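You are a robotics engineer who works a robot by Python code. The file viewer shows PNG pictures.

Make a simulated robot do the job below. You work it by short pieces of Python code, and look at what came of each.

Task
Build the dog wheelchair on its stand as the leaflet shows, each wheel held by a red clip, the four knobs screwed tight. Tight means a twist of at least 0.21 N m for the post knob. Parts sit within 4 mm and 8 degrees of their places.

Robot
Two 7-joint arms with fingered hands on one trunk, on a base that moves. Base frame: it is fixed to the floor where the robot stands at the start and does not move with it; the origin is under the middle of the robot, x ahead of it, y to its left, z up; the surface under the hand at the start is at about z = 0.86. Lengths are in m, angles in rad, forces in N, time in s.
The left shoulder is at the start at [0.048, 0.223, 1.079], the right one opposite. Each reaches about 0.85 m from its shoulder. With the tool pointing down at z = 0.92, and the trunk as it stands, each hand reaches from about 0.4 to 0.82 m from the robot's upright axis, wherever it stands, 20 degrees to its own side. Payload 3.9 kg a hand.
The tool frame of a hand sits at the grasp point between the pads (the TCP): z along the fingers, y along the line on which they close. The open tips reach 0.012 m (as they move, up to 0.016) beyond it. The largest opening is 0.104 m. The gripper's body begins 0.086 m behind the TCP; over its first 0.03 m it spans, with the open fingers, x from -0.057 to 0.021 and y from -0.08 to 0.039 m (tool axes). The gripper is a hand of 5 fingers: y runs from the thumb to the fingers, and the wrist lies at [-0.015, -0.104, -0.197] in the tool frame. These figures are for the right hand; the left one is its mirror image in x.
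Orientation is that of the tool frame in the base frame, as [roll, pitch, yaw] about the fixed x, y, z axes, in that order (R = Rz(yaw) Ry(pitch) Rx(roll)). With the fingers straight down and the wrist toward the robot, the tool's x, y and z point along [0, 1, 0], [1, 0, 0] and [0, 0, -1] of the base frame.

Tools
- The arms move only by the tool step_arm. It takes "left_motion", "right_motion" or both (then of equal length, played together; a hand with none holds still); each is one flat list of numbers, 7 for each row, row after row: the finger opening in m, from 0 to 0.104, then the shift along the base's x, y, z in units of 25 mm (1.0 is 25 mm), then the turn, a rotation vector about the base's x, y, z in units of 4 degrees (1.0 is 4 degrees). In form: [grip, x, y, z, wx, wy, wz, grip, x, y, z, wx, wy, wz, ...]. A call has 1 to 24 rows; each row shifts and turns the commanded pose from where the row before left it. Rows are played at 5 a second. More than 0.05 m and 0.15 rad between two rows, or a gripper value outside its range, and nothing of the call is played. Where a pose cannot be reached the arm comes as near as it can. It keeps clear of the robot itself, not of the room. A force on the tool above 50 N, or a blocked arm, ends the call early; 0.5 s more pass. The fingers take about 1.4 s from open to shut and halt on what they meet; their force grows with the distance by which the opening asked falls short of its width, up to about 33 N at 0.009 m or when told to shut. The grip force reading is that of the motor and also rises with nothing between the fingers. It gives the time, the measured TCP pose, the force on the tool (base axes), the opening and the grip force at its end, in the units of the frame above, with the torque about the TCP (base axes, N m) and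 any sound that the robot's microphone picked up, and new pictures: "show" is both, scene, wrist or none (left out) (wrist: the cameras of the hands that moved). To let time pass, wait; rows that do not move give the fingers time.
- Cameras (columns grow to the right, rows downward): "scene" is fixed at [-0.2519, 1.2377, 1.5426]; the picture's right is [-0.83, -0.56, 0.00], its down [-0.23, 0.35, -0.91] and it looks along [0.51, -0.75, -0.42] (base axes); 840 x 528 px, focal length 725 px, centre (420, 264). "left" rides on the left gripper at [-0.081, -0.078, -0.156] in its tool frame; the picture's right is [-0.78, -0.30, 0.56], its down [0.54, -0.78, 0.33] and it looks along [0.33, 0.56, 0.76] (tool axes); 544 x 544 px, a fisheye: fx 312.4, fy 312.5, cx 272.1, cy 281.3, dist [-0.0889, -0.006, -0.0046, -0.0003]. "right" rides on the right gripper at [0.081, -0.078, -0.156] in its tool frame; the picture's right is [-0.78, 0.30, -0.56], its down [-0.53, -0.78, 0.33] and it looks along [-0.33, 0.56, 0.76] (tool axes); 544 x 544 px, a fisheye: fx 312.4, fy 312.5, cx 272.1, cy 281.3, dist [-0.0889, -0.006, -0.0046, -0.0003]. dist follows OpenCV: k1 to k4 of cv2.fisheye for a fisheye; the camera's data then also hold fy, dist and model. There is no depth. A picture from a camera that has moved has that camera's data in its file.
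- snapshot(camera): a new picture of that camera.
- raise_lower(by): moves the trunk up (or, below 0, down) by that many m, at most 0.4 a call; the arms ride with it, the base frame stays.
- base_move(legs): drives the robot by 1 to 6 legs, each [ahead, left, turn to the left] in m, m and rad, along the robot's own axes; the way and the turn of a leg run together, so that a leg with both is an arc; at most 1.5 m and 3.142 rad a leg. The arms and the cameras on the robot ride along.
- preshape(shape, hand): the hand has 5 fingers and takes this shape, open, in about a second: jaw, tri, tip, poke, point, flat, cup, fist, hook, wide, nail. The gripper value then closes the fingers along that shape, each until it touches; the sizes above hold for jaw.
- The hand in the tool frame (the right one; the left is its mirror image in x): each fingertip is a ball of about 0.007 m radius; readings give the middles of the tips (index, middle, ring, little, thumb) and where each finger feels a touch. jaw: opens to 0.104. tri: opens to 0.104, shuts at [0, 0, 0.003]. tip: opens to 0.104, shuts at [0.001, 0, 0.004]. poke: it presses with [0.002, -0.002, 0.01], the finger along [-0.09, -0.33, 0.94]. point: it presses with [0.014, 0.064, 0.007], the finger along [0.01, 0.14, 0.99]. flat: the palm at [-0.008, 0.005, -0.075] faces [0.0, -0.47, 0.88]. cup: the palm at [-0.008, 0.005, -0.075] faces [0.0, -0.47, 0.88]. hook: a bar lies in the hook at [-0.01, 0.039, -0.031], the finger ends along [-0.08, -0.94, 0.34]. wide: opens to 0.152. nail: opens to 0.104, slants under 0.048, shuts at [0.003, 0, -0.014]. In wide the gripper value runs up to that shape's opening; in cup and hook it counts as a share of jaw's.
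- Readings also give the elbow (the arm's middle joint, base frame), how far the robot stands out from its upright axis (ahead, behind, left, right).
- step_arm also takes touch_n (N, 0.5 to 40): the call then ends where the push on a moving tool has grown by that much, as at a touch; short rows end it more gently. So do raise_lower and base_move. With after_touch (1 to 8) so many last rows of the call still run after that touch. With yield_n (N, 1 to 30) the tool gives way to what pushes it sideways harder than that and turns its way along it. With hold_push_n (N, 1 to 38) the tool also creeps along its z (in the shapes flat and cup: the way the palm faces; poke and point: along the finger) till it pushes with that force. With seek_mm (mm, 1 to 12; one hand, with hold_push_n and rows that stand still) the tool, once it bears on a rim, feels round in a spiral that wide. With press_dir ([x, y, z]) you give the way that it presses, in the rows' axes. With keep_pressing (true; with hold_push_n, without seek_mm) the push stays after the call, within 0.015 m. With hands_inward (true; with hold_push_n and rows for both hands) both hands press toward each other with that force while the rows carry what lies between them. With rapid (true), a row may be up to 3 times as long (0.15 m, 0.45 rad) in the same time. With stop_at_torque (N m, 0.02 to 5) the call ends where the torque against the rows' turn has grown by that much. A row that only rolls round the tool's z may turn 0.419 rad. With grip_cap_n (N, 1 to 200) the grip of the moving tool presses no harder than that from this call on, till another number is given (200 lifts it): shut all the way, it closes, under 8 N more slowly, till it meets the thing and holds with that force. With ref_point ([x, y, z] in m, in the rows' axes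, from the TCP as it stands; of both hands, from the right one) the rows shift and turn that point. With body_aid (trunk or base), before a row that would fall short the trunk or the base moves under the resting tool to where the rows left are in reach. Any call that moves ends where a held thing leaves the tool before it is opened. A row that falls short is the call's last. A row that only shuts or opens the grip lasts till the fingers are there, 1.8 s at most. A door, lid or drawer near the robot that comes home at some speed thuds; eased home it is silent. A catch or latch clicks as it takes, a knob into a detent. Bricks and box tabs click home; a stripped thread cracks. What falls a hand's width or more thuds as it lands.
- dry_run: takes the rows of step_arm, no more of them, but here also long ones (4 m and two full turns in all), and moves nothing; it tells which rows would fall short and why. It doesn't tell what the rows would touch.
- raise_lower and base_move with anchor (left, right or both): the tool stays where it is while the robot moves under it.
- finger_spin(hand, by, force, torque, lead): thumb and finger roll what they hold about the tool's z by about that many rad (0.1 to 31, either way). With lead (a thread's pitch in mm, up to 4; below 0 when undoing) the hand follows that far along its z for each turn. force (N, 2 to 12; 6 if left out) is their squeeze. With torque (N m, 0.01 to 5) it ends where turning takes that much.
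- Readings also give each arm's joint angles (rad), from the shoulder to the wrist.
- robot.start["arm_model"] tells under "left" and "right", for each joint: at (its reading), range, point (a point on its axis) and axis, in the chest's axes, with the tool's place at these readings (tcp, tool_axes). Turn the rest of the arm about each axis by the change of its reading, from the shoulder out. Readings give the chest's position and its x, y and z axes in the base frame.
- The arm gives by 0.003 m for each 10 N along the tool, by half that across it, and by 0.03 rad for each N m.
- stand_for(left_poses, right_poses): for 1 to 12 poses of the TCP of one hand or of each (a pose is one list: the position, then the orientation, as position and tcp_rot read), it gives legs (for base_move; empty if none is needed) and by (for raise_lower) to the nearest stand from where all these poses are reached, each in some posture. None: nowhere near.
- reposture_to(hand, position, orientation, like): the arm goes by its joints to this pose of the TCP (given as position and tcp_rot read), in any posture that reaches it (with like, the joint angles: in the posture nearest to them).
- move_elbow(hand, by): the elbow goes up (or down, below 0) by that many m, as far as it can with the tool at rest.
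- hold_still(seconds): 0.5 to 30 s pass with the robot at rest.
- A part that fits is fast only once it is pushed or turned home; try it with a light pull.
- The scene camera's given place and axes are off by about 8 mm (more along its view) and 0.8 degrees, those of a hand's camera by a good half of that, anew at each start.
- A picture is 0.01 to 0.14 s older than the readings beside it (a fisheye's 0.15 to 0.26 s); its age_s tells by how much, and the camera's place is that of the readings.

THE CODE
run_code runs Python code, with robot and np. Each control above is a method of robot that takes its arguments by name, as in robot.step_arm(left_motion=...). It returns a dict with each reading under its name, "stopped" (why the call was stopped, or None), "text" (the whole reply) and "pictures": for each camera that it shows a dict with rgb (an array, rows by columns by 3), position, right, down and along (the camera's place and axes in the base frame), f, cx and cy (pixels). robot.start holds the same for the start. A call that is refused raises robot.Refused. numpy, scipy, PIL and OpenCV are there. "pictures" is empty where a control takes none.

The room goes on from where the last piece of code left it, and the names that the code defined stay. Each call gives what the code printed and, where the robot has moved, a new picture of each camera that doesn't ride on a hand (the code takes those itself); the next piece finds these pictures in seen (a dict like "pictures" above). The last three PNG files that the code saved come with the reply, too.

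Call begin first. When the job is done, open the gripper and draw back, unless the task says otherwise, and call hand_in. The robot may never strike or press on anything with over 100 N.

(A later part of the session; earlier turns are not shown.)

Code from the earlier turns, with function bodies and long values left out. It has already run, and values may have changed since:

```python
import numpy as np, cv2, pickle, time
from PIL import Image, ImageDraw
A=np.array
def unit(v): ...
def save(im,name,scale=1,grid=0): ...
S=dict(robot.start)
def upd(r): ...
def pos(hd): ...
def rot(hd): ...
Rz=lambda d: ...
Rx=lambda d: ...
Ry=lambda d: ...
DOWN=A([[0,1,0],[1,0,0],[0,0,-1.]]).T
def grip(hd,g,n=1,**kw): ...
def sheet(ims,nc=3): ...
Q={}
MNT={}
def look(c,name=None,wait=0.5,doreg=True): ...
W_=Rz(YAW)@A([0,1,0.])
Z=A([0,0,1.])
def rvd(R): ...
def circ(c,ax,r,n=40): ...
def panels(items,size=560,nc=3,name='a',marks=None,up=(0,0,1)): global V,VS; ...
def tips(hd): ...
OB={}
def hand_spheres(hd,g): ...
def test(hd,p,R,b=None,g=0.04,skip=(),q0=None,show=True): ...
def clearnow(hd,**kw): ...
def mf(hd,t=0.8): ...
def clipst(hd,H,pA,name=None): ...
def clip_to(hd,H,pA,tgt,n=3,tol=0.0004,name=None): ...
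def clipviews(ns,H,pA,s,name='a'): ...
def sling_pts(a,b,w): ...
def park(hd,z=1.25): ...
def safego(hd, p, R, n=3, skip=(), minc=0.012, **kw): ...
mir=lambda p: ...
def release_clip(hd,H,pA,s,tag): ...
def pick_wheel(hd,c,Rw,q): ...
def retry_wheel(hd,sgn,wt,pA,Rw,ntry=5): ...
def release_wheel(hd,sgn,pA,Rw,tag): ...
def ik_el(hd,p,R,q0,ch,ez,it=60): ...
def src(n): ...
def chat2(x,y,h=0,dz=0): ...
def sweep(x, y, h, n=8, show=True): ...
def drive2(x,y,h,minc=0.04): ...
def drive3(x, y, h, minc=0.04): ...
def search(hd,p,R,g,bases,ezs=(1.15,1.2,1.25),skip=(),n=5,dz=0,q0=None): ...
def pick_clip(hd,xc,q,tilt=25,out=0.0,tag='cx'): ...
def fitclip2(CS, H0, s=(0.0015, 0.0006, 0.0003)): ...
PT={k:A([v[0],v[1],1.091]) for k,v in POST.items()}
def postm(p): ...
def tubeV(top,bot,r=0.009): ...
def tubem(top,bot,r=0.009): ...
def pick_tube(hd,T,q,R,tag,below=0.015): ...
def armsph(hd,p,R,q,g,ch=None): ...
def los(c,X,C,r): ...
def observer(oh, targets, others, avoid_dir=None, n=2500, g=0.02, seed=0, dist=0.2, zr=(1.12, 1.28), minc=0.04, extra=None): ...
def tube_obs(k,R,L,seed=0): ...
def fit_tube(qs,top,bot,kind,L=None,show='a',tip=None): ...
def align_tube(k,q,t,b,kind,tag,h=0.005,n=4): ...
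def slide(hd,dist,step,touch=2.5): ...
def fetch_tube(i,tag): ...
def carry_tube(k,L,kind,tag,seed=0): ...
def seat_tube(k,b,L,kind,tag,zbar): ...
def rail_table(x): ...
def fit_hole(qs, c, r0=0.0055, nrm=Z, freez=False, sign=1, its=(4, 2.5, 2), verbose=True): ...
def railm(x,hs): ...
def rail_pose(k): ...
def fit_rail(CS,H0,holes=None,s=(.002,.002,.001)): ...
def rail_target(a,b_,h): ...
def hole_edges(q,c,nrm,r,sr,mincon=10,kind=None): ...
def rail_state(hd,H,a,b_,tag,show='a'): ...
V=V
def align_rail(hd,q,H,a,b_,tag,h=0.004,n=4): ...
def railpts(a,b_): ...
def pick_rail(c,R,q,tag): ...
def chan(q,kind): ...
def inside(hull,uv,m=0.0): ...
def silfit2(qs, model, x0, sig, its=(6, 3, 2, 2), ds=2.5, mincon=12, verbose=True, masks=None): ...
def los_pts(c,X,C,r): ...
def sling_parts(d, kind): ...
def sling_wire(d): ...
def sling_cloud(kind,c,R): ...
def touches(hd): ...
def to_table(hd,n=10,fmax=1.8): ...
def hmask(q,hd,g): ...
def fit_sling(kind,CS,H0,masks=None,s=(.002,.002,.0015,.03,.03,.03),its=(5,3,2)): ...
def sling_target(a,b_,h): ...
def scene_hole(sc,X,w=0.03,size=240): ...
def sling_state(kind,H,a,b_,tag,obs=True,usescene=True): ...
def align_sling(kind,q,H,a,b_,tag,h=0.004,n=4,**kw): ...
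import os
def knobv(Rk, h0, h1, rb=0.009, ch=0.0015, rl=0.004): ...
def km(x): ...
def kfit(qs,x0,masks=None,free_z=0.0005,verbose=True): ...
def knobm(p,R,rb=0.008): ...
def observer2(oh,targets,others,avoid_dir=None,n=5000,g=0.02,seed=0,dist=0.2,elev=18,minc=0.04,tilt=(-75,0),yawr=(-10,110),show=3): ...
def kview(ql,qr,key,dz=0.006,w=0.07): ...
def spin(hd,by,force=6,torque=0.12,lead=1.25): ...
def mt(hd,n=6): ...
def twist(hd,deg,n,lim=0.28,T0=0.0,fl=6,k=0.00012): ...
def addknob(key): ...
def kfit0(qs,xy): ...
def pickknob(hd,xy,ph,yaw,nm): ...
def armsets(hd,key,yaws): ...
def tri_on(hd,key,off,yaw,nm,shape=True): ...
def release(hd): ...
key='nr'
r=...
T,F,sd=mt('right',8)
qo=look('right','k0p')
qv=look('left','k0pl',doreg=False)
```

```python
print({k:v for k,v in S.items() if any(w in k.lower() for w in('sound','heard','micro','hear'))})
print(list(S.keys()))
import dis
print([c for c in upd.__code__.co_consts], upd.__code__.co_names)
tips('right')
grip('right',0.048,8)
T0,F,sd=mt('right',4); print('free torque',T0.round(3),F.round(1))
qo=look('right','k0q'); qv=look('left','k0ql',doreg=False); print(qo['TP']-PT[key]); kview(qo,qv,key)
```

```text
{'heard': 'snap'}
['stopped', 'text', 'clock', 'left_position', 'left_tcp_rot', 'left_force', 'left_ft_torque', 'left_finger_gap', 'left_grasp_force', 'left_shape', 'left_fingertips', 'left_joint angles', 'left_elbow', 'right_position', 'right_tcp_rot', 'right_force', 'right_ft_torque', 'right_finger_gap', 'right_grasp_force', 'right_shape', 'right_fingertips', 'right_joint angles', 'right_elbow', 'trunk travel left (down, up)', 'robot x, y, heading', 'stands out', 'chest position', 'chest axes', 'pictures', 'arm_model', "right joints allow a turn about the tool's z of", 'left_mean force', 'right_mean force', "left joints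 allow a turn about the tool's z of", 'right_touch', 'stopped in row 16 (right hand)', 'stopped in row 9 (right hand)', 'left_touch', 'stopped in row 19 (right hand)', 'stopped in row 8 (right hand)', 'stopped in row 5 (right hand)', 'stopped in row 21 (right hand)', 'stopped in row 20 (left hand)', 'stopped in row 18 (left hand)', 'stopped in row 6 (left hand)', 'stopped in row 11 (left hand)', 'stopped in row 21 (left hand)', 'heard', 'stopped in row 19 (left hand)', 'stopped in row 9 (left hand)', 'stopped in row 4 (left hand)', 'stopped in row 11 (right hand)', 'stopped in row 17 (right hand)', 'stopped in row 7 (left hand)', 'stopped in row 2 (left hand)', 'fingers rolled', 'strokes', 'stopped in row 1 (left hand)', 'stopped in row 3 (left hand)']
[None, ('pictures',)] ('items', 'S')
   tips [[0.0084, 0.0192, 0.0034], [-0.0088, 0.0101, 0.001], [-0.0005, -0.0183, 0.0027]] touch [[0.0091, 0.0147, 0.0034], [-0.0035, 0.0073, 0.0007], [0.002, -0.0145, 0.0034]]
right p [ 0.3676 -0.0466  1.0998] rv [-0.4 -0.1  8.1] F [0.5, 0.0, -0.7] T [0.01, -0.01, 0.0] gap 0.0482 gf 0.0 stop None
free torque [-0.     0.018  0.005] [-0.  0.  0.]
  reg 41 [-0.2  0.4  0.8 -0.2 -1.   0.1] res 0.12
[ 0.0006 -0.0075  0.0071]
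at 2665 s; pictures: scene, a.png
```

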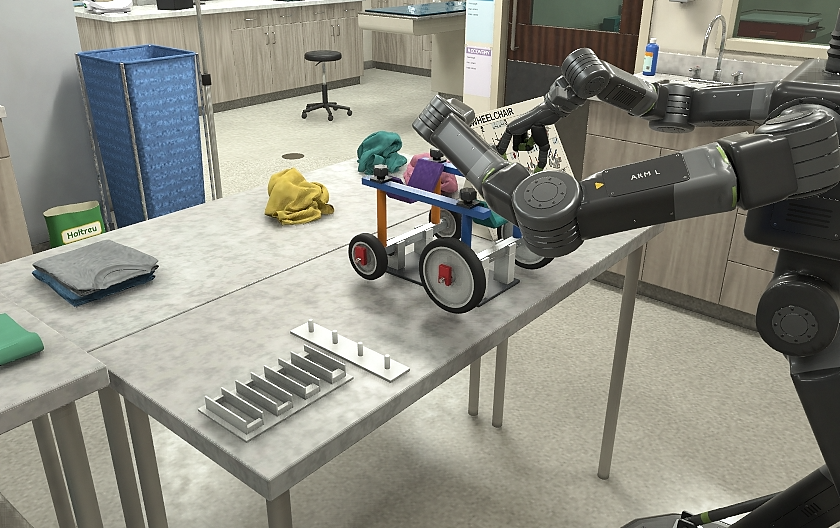

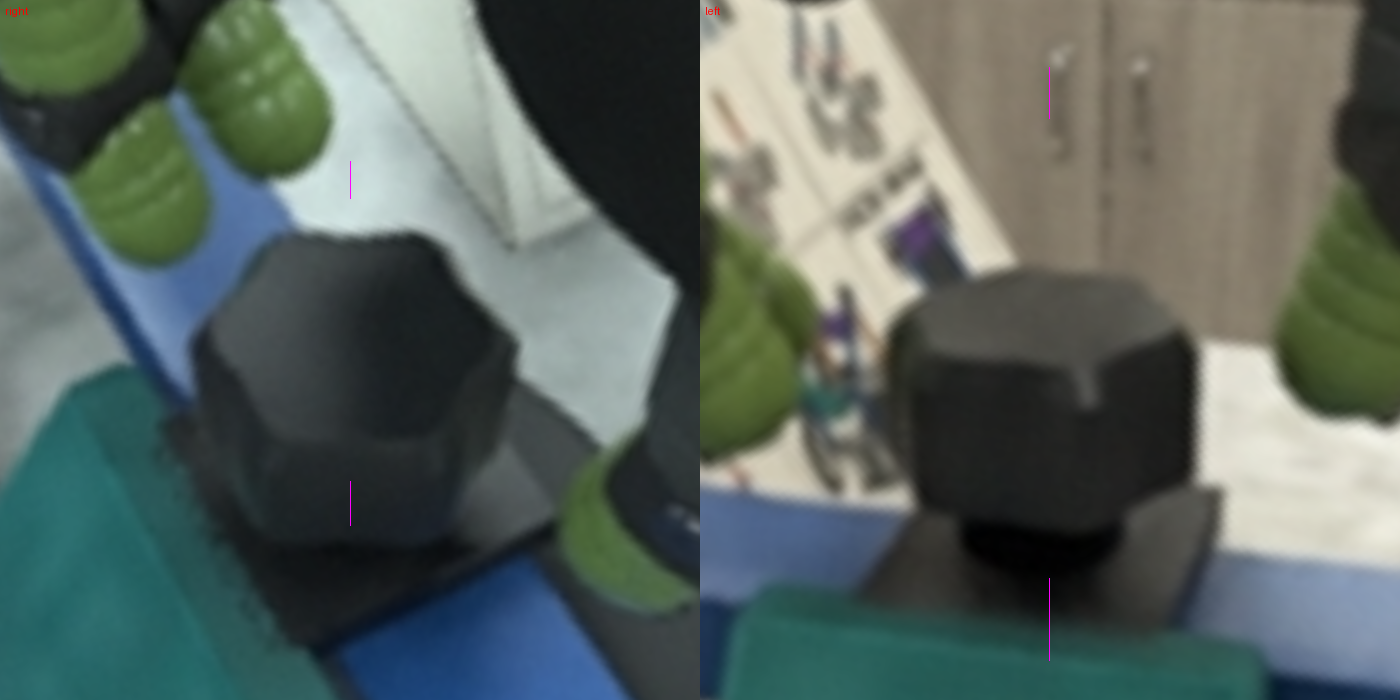

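```python
S.pop('heard',None)
tri_on('right',key,[0.0008,0.0,0],60,'k0r',shape=False)
qv0=look('left','k0rl',doreg=False); qo0=look('right','k0r2')
twist('right',2,7,lim=0.28,k=0.0)
T,F,sd=mt('right',8); print('held torque',T.round(3),sd,F.round(1),S.get('heard')); tips('right')
qo=look('right','k0s'); qv=look('left','k0sl',doreg=False); kview(qv0,qv,key)
```

```text
right p [ 0.3676 -0.0466  1.0998] rv [-0.4 -0.1  8.1] F [-0.3, -0.2, 0.4] T [0.0, -0.03, 0.02] gap 0.0462 gf 0.2 stop None
right p [ 0.3654 -0.0396  1.1286] rv [ 0.  -0.  60.2] F [0.4, -0.2, 0.5] T [-0.01, -0.01, 0.0] gap 0.0463 gf 0.1 stop None
   elbow [0.1571, -0.3596, 1.2059] [ 1.32  0.4  -1.01  1.52  1.32 -1.36 -0.05] [(0.035, 'postnr', 'finger'), (0.038, 'teal', 'finger'), (0.047, 'railR', 'finger'), (0.062, 'tnr', 'finger')]
  reg 60 [ 0.4  0.3 -0.2  0.1 -0.7  0.4] res 0.18
  err mm [-0.9 -1.1 -0.3] deg [-0.01  0.01 -0.02]
  reg 60 [ 0.   0.1 -1.4 -0.  -0.5  0.5] res 0.15
  err mm [-0.5 -0.6 -0.2] deg [-0.    0.01 -0.01]
right p [ 0.3683 -0.0393  1.1015] rv [ 0. -0. 60.] F [-1.8, -0.5, 0.5] T [0.0, 0.01, 0.05] gap 0.0244 gf 14.1 stop None
   tips [[0.0097, 0.0185, 0.0039], [-0.0094, 0.0185, 0.0029], [-0.0004, -0.0201, 0.0029]] touch [[0.0071, 0.0151, 0.0044], [-0.0069, 0.0128, 0.0044], [0.0017, -0.0149, 0.0032]]
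T [ 0.017 -0.013  0.023] F [-1.36 -0.07  0.23]
   clear [(0.007, 'postnr', 'finger'), (0.01, 'teal', 'finger'), (0.017, 'railR', 'finger'), (0.032, 'tnr', 'finger')]
  reg 60 [-0.7  0.7 -0.5 -0.2 -0.1  1.6] res 0.15
yaw 58.1 Tz 0.037 F [-1.  -0.2  0.3] gap 0.0228 gf 19.9 tips x [ 9.7 -8.2 -0.9]  
yaw 56.0 Tz 0.107 F [-1.9  0.2  0.3] gap 0.0224 gf 20.4 tips x [ 9.7 -8.1 -0.2]  
yaw 54.2 Tz 0.177 F [-1.7 -0.3  0.3] gap 0.0222 gf 20.2 tips x [ 9.7 -9.3  0.4]  
yaw 52.3 Tz 0.170 F [-1.5 -0.5  0.3] gap 0.0218 gf 20.4 tips x [ 9.7 -8.1  0.3]  
yaw 50.3 Tz 0.223 F [-1.6 -2.1  0.4] gap 0.0204 gf 20.0 tips x [10.7 -8.1  0.6]  
yaw 48.1 Tz 0.313 F [-0.2 -1.7  2.5] gap 0.021 gf 19.8 tips x [ 7.9 -8.1 -0.5]  
held torque [ 0.    -0.009  0.304] 0.011110243021644482 [-0.3 -1.9  2.7] None
   tips [[0.009, 0.019, 0.0041], [-0.011, 0.0168, 0.0043], [-0.0002, -0.0197, 0.0034]] touch [[0.008, 0.0147, 0.0044], [-0.0067, 0.0131, 0.0041], [0.0021, -0.0148, 0.0033]]
  reg 65 [-0.3  0.6 -0.8  0.5  0.1 -0.1] res 0.15
at 2697 s; pictures: scene, a.png
```

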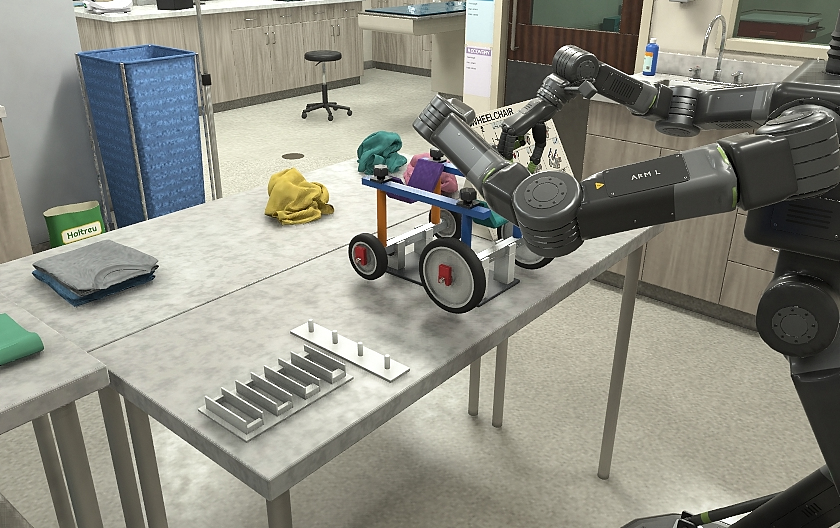

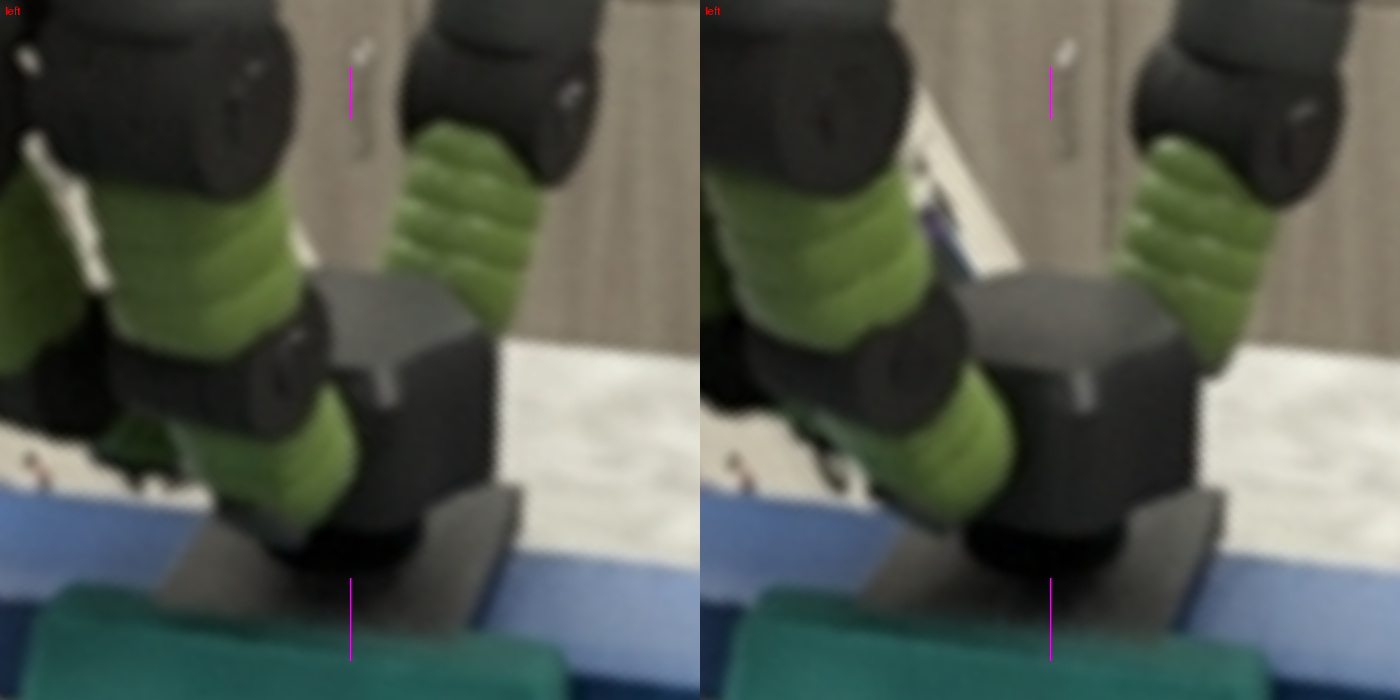

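```python
release('right'); addknob('nr')
qo=look('right','k0t'); qv=look('left','k0tl',doreg=False); kview(qo,qv,key); os.replace('a.png','c.png')
safego('left',pos('left')+[-0.04,0.12,0.12],rot('left'),n=2,minc=0.03)
safego('right',[0.36,-0.12,1.22],Rz(35)@Ry(-10)@DOWN,n=2,minc=0.03)
safego('left',[0.38,0.24,1.22],Rz(-35)@Ry(-10)@DOWN,n=3,minc=0.03)
ql=look('left','finL'); qr=look('right','finR'); print(S.get('heard'))
panels([(ql,[0.47,0.05,0.99],0.5),(qr,[0.47,0.05,0.99],0.5)],size=750,nc=2); save(sheet(V,2),'a')
```

```text
right p [ 0.3694 -0.04    1.1016] rv [-0.  -0.2 50.8] F [0.2, 0.4, 0.8] T [-0.01, 0.02, -0.01] gap 0.0477 gf 0.1 stop None
free torque [-0.006  0.     0.004] [0.2 0.1 0. ]
right p [ 0.37   -0.0403  1.141 ] rv [-0.  -0.2 50.8] F [0.0, -0.3, -0.2] T [-0.01, 0.03, 0.0] gap 0.0477 gf 0.1 stop None
  reg 65 [-0.7  0.5 -0.8  1.1 -0.3  0.4] res 0.14
left p [0.4492 0.159  1.2709] rv [ -0.6 -48.4 -76.6] F [0.4, 0.3, 0.2] T [0.02, 0.0, -0.01] gap 0.0182 gf 0.1 stop None
   elbow [0.0971, 0.4117, 1.228] [ 1.34  0.76 -0.82  1.26  2.1  -1.06 -1.29] [(0.161, 'Knl', 'finger'), (0.177, 'postnl', 'finger'), (0.184, 'teal', 'finger'), (0.185, 'railL', 'finger')]
right p [ 0.3629 -0.12    1.219 ] rv [ 2.9 -9.7 34.9] F [-0.7, -0.2, 0.6] T [0.0, 0.01, 0.0] gap 0.0477 gf 0.1 stop None
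   elbow [0.1256, -0.4309, 1.2317] [ 1.36  0.63 -0.88  1.82  1.16 -1.42  0.42] [(0.119, 'Knr', 'finger'), (0.135, 'postnr', 'finger'), (0.143, 'teal', 'finger'), (0.148, 'railR', 'finger')]
left p [0.3794 0.2381 1.2244] rv [ -3.2  -9.6 -35.1] F [0.0, -0.6, 0.7] T [0.02, 0.01, -0.04] gap 0.0182 gf 0.1 stop None
   elbow [0.0328, 0.4696, 1.2817] [ 1.6   1.04 -1.2   1.63  1.62 -1.15 -0.01] [(0.128, 'Knl', 'finger'), (0.145, 'postnl', 'finger'), (0.151, 'teal', 'finger'), (0.157, 'railL', 'finger')]
  reg 183 [ 1.1  0.6 -0.4 -1.  -0.3  1.2] res 0.12
  reg 102 [-0.2 -0.1 -0.5  0.7 -0.7  1.2] res 0.13
None
at 2716 s; pictures: scene, c.png, a.png
```

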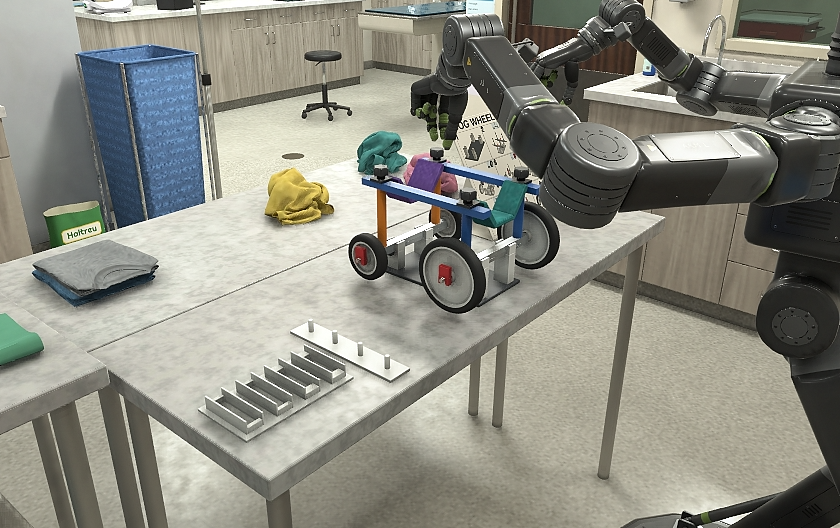

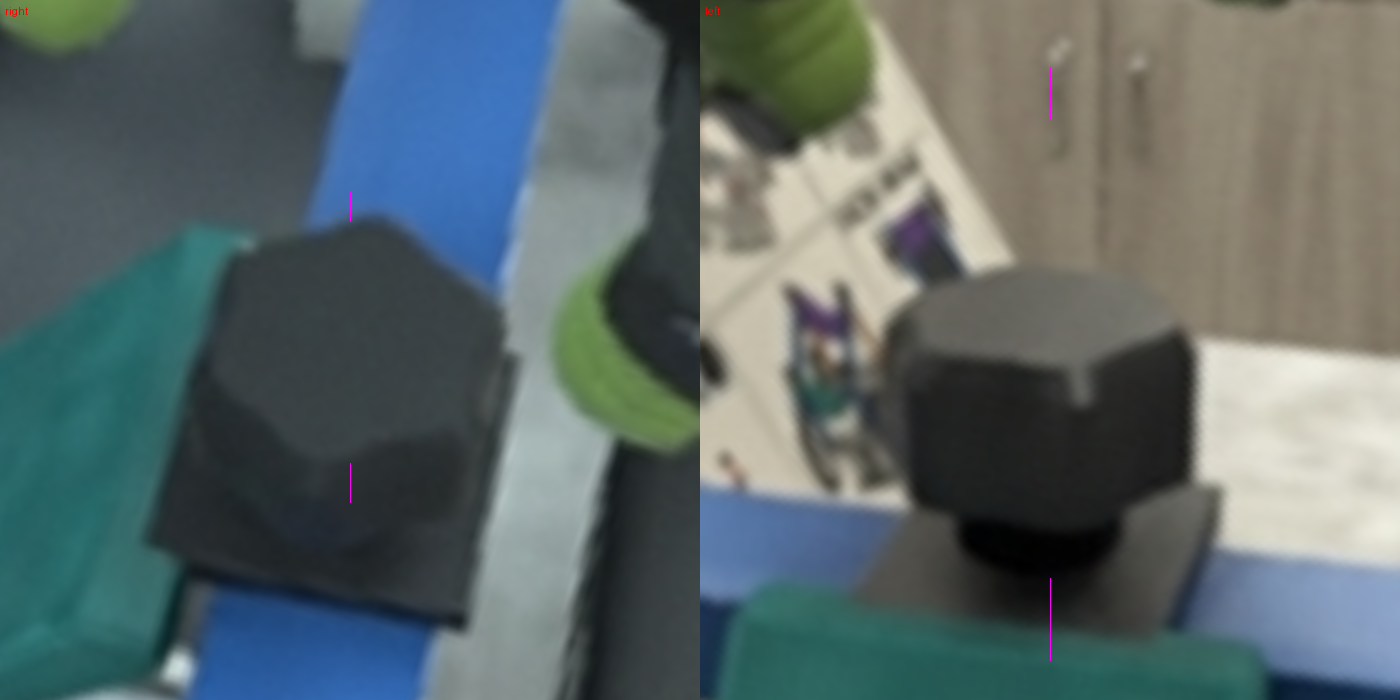

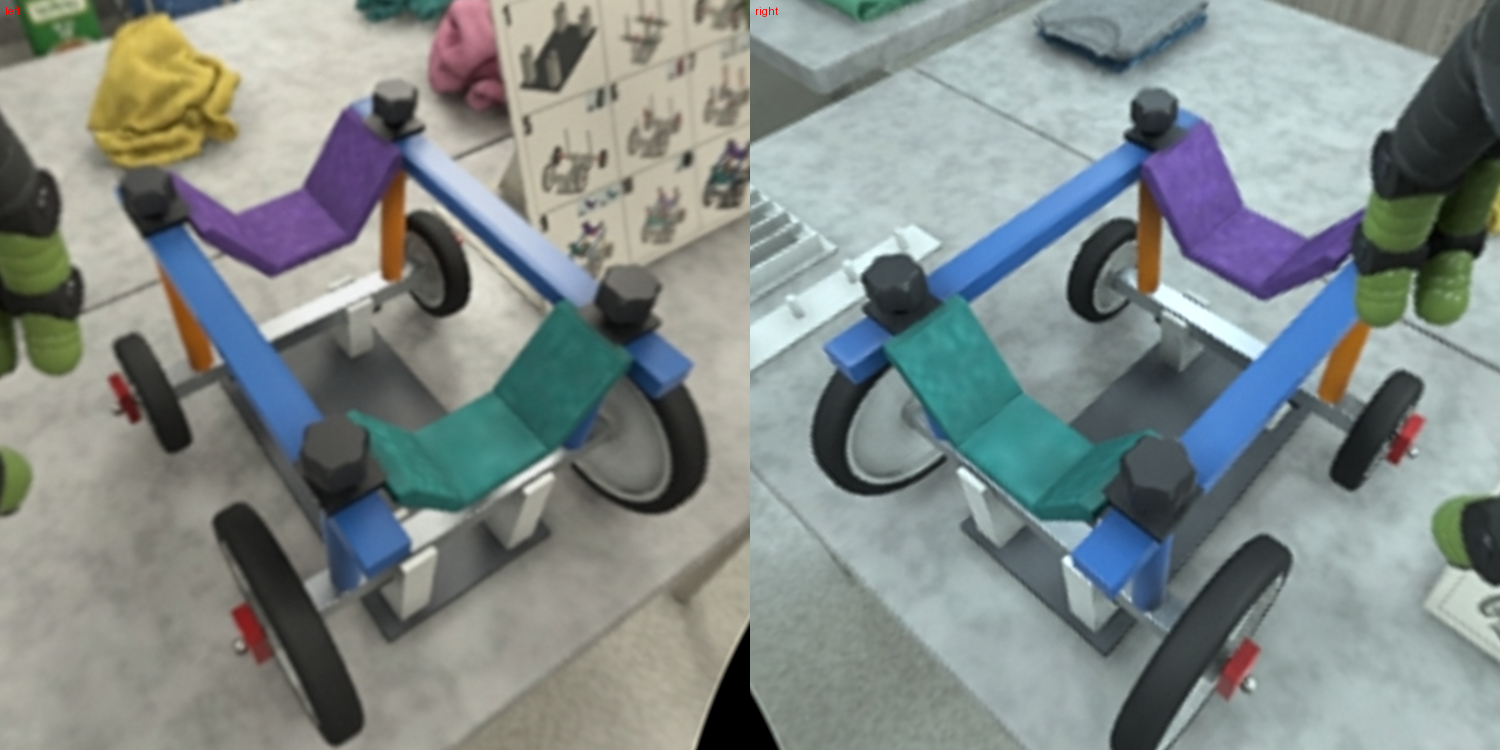

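```python
it=[];mk=[]
for k in('nl','nr','fl','fr'):
    mk+=[circ(PT[k]+[0,0,0.0085],Z,0.015,30),A([PT[k]+[0,0,0.0085]])]
    it+=[(ql,PT[k],0.07)]
for k in('nl','nr','fl','fr'): it+=[(qr,PT[k],0.07)]
panels(it,size=370,nc=4,marks=mk); save(sheet(V,4),'a')
L=OB['leaflet']; c=(L.min(0)+L.max(0))/2; print(L.min(0),L.max(0))
for n in['leaf2','LS4']: print(n,Q[n]['position'] if isinstance(Q[n],dict) and 'position' in Q[n] else type(Q[n]))
panels([(Q['leaf2'],c,0.42)],size=1200,nc=1); save(sheet(V,1),'b')
```

```text
[ 0.4473 -0.6366  0.86  ] [ 0.73   -0.1893  1.1202]
leaf2 [ 0.2968 -0.3716  1.1379]
LS4 [0.501  0.2615 1.2762]
at 2716 s; pictures: a.png, b.png
```

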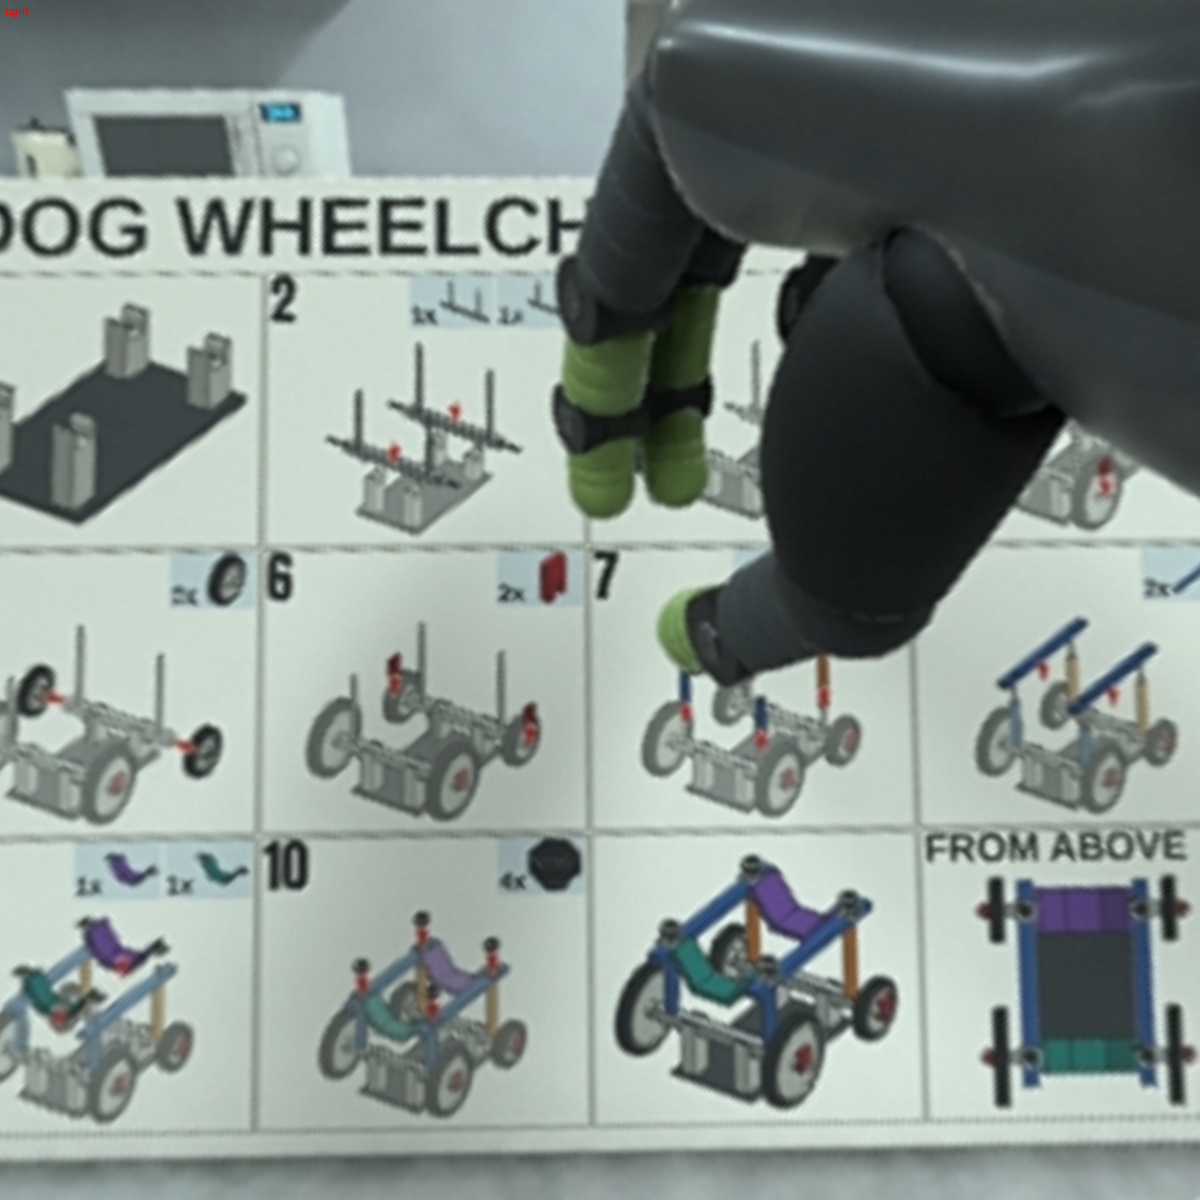

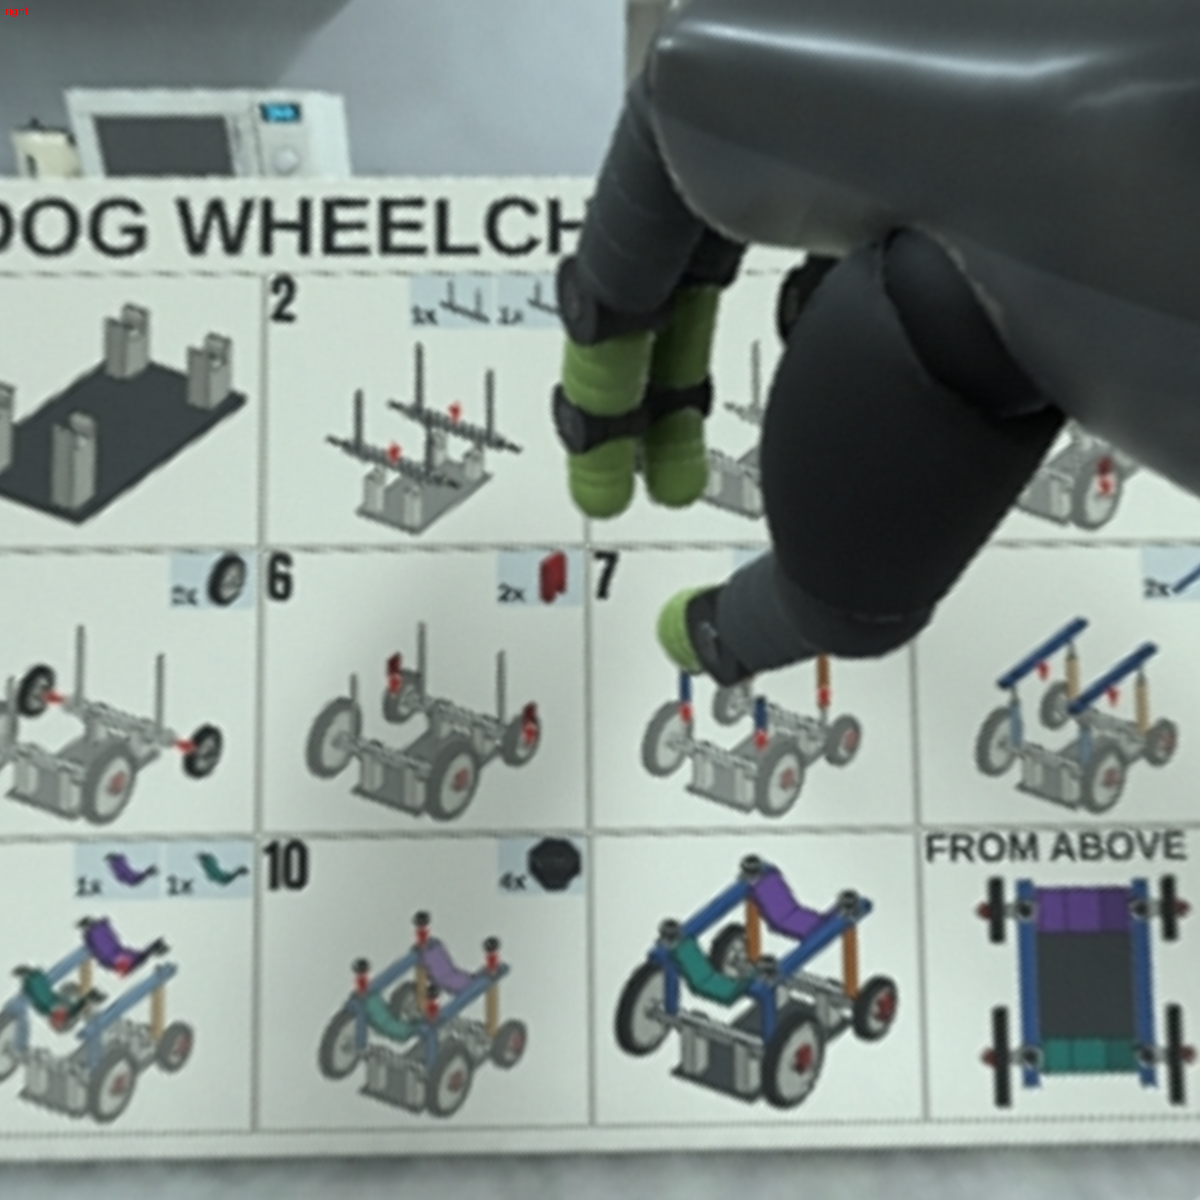

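```python
panels(it,size=370,nc=4,marks=mk); V1=list(V)
cn,cf=OB['cn'],OB['cf']
def side(P,s): 
    m=(P-P.mean(0))@W_*s>0; return P[m].mean(0)
CL={'nl':side(cn,1),'nr':side(cn,-1),'fl':side(cf,1),'fr':side(cf,-1)}; print(CL)
bx=lambda P:[p[None] for p in P[::max(1,len(P)//150)]]
panels([(ql,CL['nl'],0.08),(ql,CL['fl'],0.08),(qr,CL['nr'],0.08),(qr,CL['fr'],0.08)],size=370,nc=4); V2=list(V)
save(sheet(V1+V2,4),'a')
```

```text
{'nl': array([0.3899, 0.2057, 0.95  ]), 'nr': array([ 0.3592, -0.1028,  0.95  ]), 'fl': array([0.6087, 0.1813, 0.9261]), 'fr': array([ 0.5785, -0.1218,  0.9261])}
at 2716 s; pictures: a.png
```

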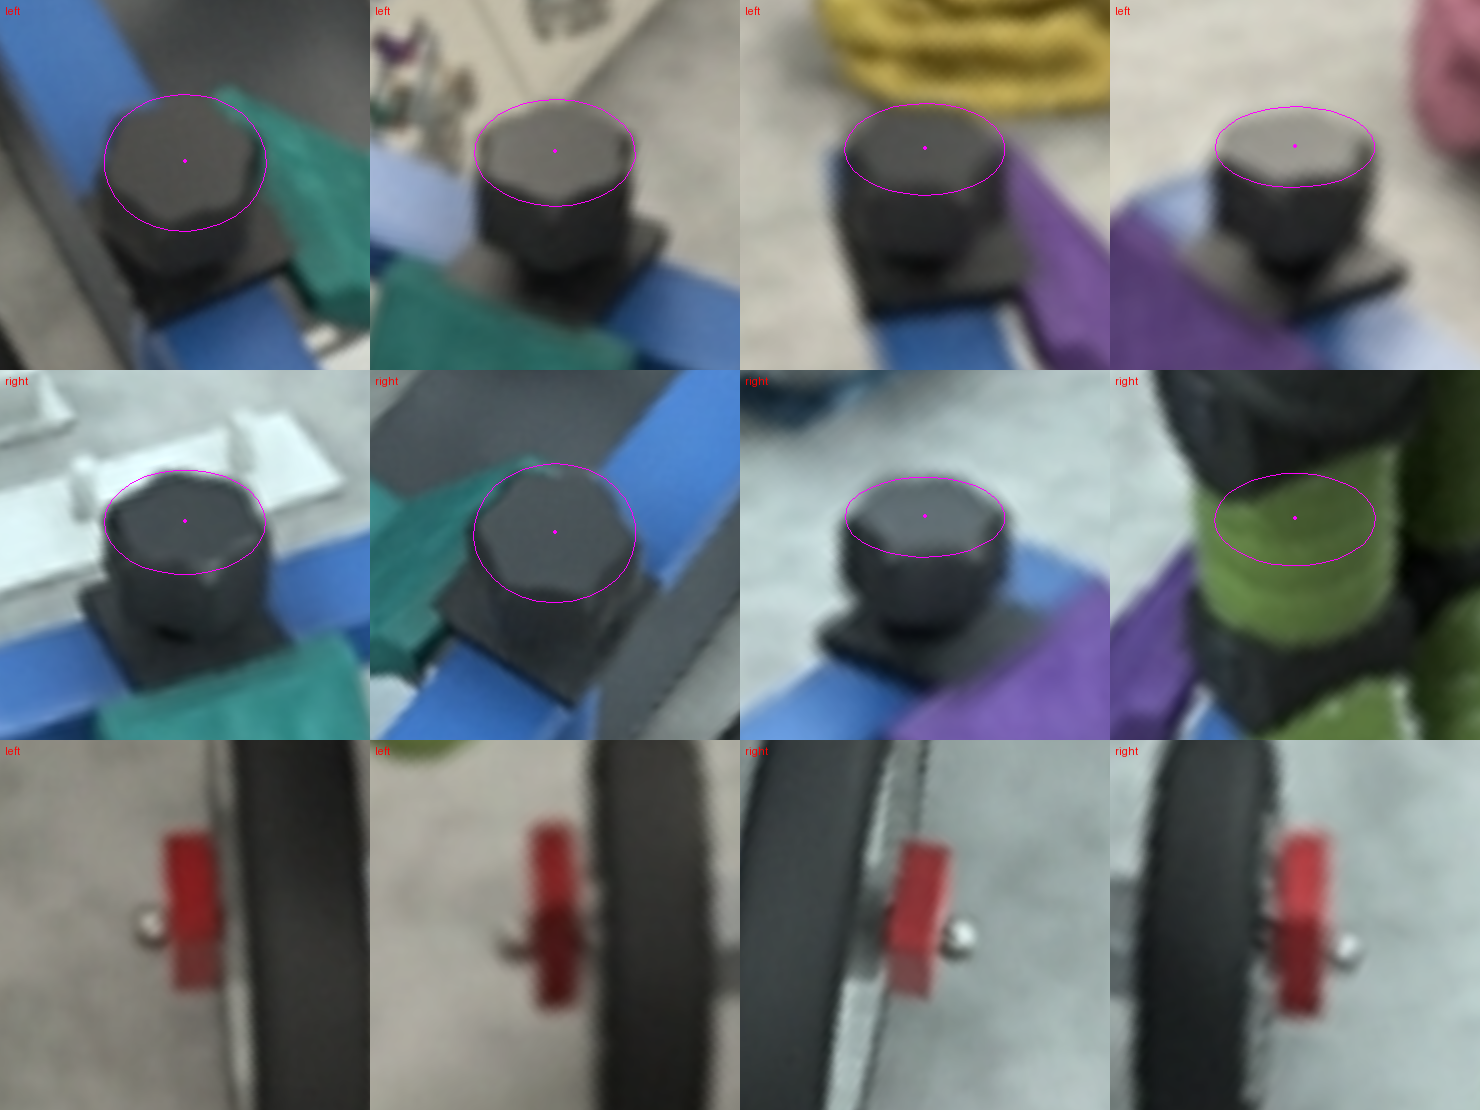

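```python
park('left',1.28); park('right',1.28)
grip('left',0.09,8); grip('right',0.09,8)
drive2(-0.35,-0.03,0)
upd(robot.hold_still(seconds=3))
clearnow('left'); clearnow('right'); print(S.get('heard'))
sc=look('scene','final')
s0=robot.start['pictures']['scene']['rgb']
a=Image.fromarray(np.asarray(s0).astype('uint8')); b=Image.fromarray(sc['rgb'].astype('uint8'))
im=Image.new('RGB',(1260,1200)); 
im.paste(a.crop((0,90,840,490)).resize((1260,600),Image.LANCZOS),(0,0)); im.paste(b.crop((0,90,840,490)).resize((1260,600),Image.LANCZOS),(0,600)); im.save('a.png')
b.crop((330,120,600,330)).resize((1080,840),Image.LANCZOS).save('b.png')
```

```text
left parked [0.2694 0.2525 1.2795] elbow [-0.0442, 0.5048, 1.294] None
right parked [ 0.2656 -0.3072  1.2819] elbow [-0.0147, -0.5499, 1.2551] None
left p [0.2673 0.2547 1.2797] rv [ -2.7 -11.6 -24.8] F [-0.2, 0.4, 0.0] T [0.02, 0.0, 0.0] gap 0.0935 gf 0.1 stop None
right p [ 0.2657 -0.3074  1.2821] rv [  2.8 -11.8  25.3] F [-0.3, -0.1, 0.3] T [-0.01, 0.04, -0.02] gap 0.0915 gf 0.1 stop None
{'left': ((0.198, 'Knl', 'finger'), [-0.15, -0.03, 0.0]), 'right': ((0.292, 'Knr', 'finger'), [-0.15, -0.03, 0.63])}
  > stops so far: 1
  > stopped in leg 2: the robot was blocked (the scanner: something stands in the base's way); the commanded pose is now the measured one
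base [-0.2713, -0.026, -0.005] stopped in leg 2: the robot was blocked (the scanner: something stands in the base's way); the commanded pose is now the measured one
   clear [(0.252, 'Knl', 'finger'), (0.257, 'railL', 'finger'), (0.269, 'teal', 'finger'), (0.27, 'postnl', 'finger')]
   clear [(0.321, 'table', 'upper'), (0.336, 'Knr', 'finger'), (0.343, 'railR', 'finger'), (0.347, 'teal', 'finger')]
None
at 2736 s; pictures: scene, a.png, b.png
```

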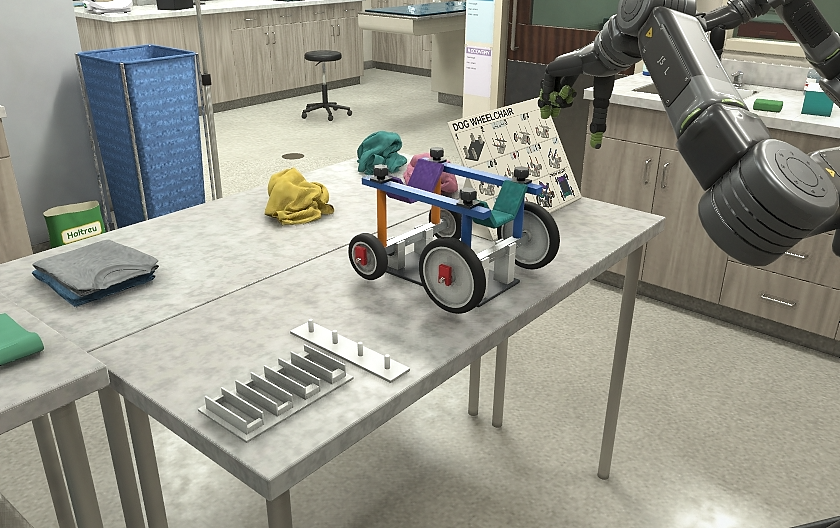

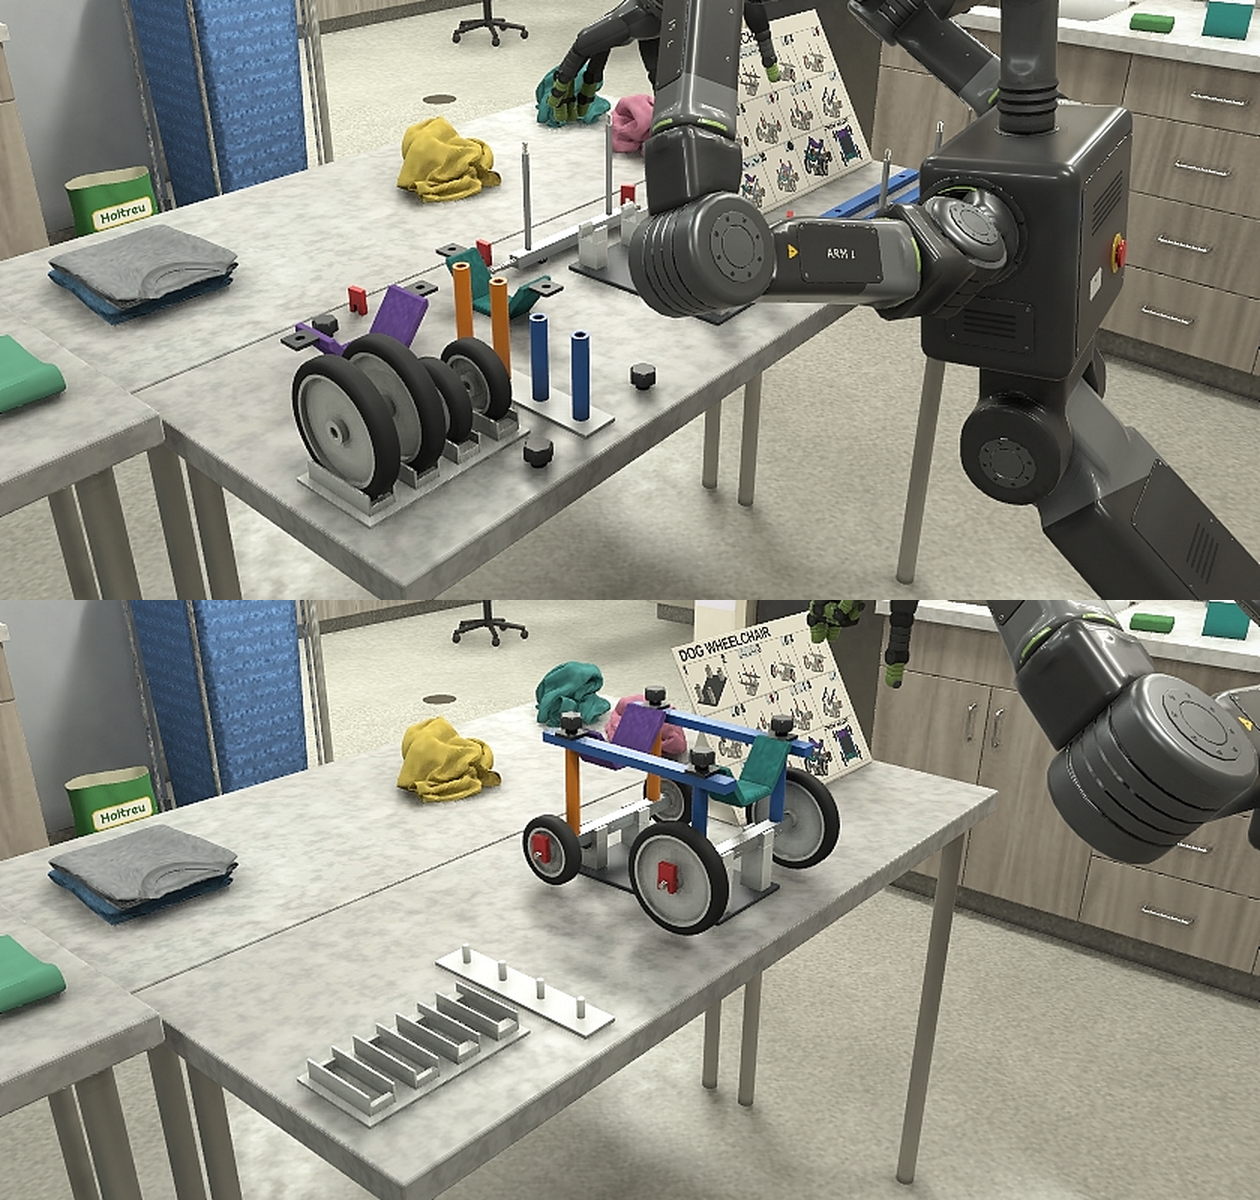

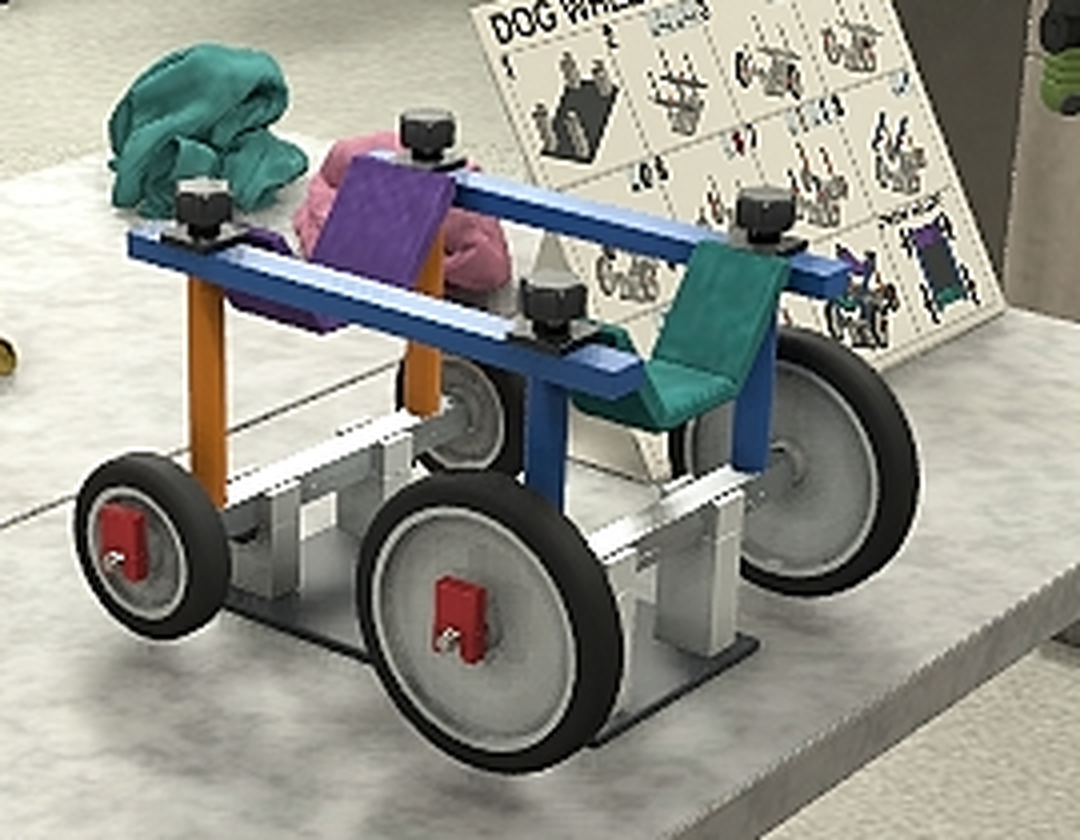

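```python
drive2(-0.21,-0.026,0)
b=S['robot x, y, heading']; print(b,S['stands out'])
for p,R in[([b[0]+0.2,b[1]+0.55,1.2],Rz(60)@DOWN),([b[0]+0.1,b[1]+0.6,1.15],Rz(90)@DOWN),([b[0]+0.1,b[1]+0.6,1.15],Rz(110)@DOWN),([b[0]+0.15,b[1]+0.6,1.15],Rz(90)@Rx(-20)@DOWN)]:
    e,m,c=test('left',p,R,None,0.09,show=False); print(np.round(p,2),round(e,4),round(m,2),c[:2],'cam axis',(R@MNT['left'][1])[:,2].round(2))
```

```text
{'left': ((0.221, 'Knl', 'finger'), [-0.21, -0.03, 0.0]), 'right': ((0.309, 'Knr', 'finger'), [-0.21, -0.03, 0.0])}
  > stops so far: 1
base [-0.2111, -0.0289, -0.005] None
[-0.2111, -0.0289, -0.005] [0.496, 0.301, 0.606, 0.601]
[-0.01  0.52  1.2 ] 0.0 0.24 [(0.329, 'table', 'finger'), (0.473, 'railL', 'cam')] cam axis [-0.    0.65 -0.76]
[-0.11  0.57  1.15] 0.0 0.15 [(0.279, 'table', 'finger'), (0.519, 'railL', 'upper')] cam axis [-0.33  0.56 -0.76]
[-0.11  0.57  1.15] 0.0 0.18 [(0.279, 'table', 'finger'), (0.52, 'railL', 'upper')] cam axis [-0.5   0.41 -0.76]
[-0.06  0.57  1.15] 0.0 0.14 [(0.279, 'table', 'finger'), (0.517, 'wnl', 'finger')] cam axis [-0.04  0.56 -0.83]
at 2737 s; pictures: scene
```

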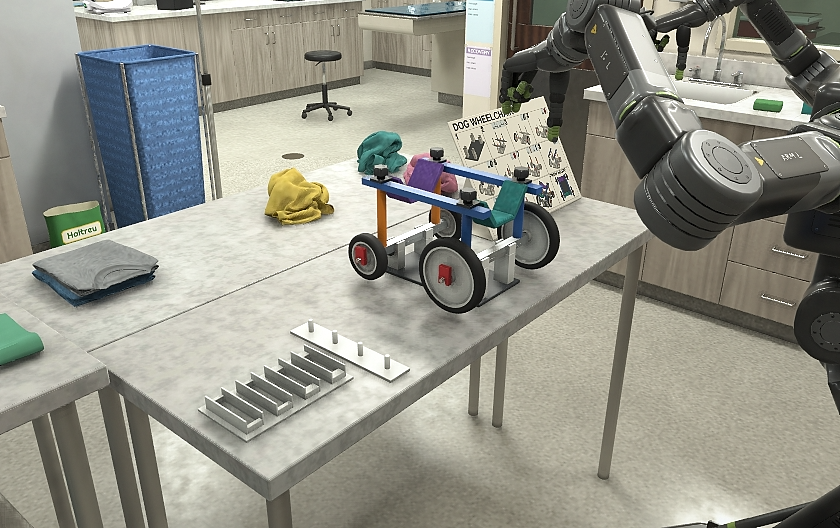

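```python
rng=np.random.default_rng(0); t_,Rm=MNT['left']; T_=A([-0.65,0.0,0.15]); cand=[]
for i in range(1500):
    R=Rz(rng.uniform(-90,40))@Ry(rng.uniform(0,60))@Rx(rng.uniform(-40,40))@DOWN
    p=A([rng.uniform(0.0,0.15),rng.uniform(0.35,0.5),rng.uniform(1.0,1.15)])
    cp=p+R@t_; ax=(R@Rm)[:,2]; a=np.degrees(np.arccos(unit(T_-cp)@ax))
    if a>38: continue
    C0,r0=hand_spheres('left',0.09); C=C0@R.T+p
    if los(cp,T_,C[:-9],r0[:-9]).min()<0.01: continue
    cand.append((np.linalg.norm(rvd(R@rot('left').T)),a,p,R))
cand.sort(key=lambda c:c[0]); good=[]
for d,a,p,R in cand[:60]:
    e,m,c=test('left',p,R,None,0.09,show=False)
    if e<0.001 and m>0.3 and c[0][0]>0.1: good.append((p,R)); print(round(d),round(a),p.round(2),rvd(R@DOWN.T).round(0),round(m,2),c[:1])
    if len(good)>3: break
print(len(cand))
```

```text
48 37 [0.03 0.41 1.1 ] [ -9.  36. -34.] 0.37 [(0.204, 'table', 'finger')]
50 33 [0.03 0.39 1.08] [-29.  31. -34.] 0.51 [(0.188, 'table', 'finger')]
50 38 [0.09 0.44 1.09] [-30.  30. -13.] 0.5 [(0.199, 'table', 'finger')]
52 36 [0.03 0.49 1.02] [-31.  31. -13.] 0.57 [(0.131, 'table', 'finger')]
274
at 2737 s; pictures: none, as the robot has not moved
```

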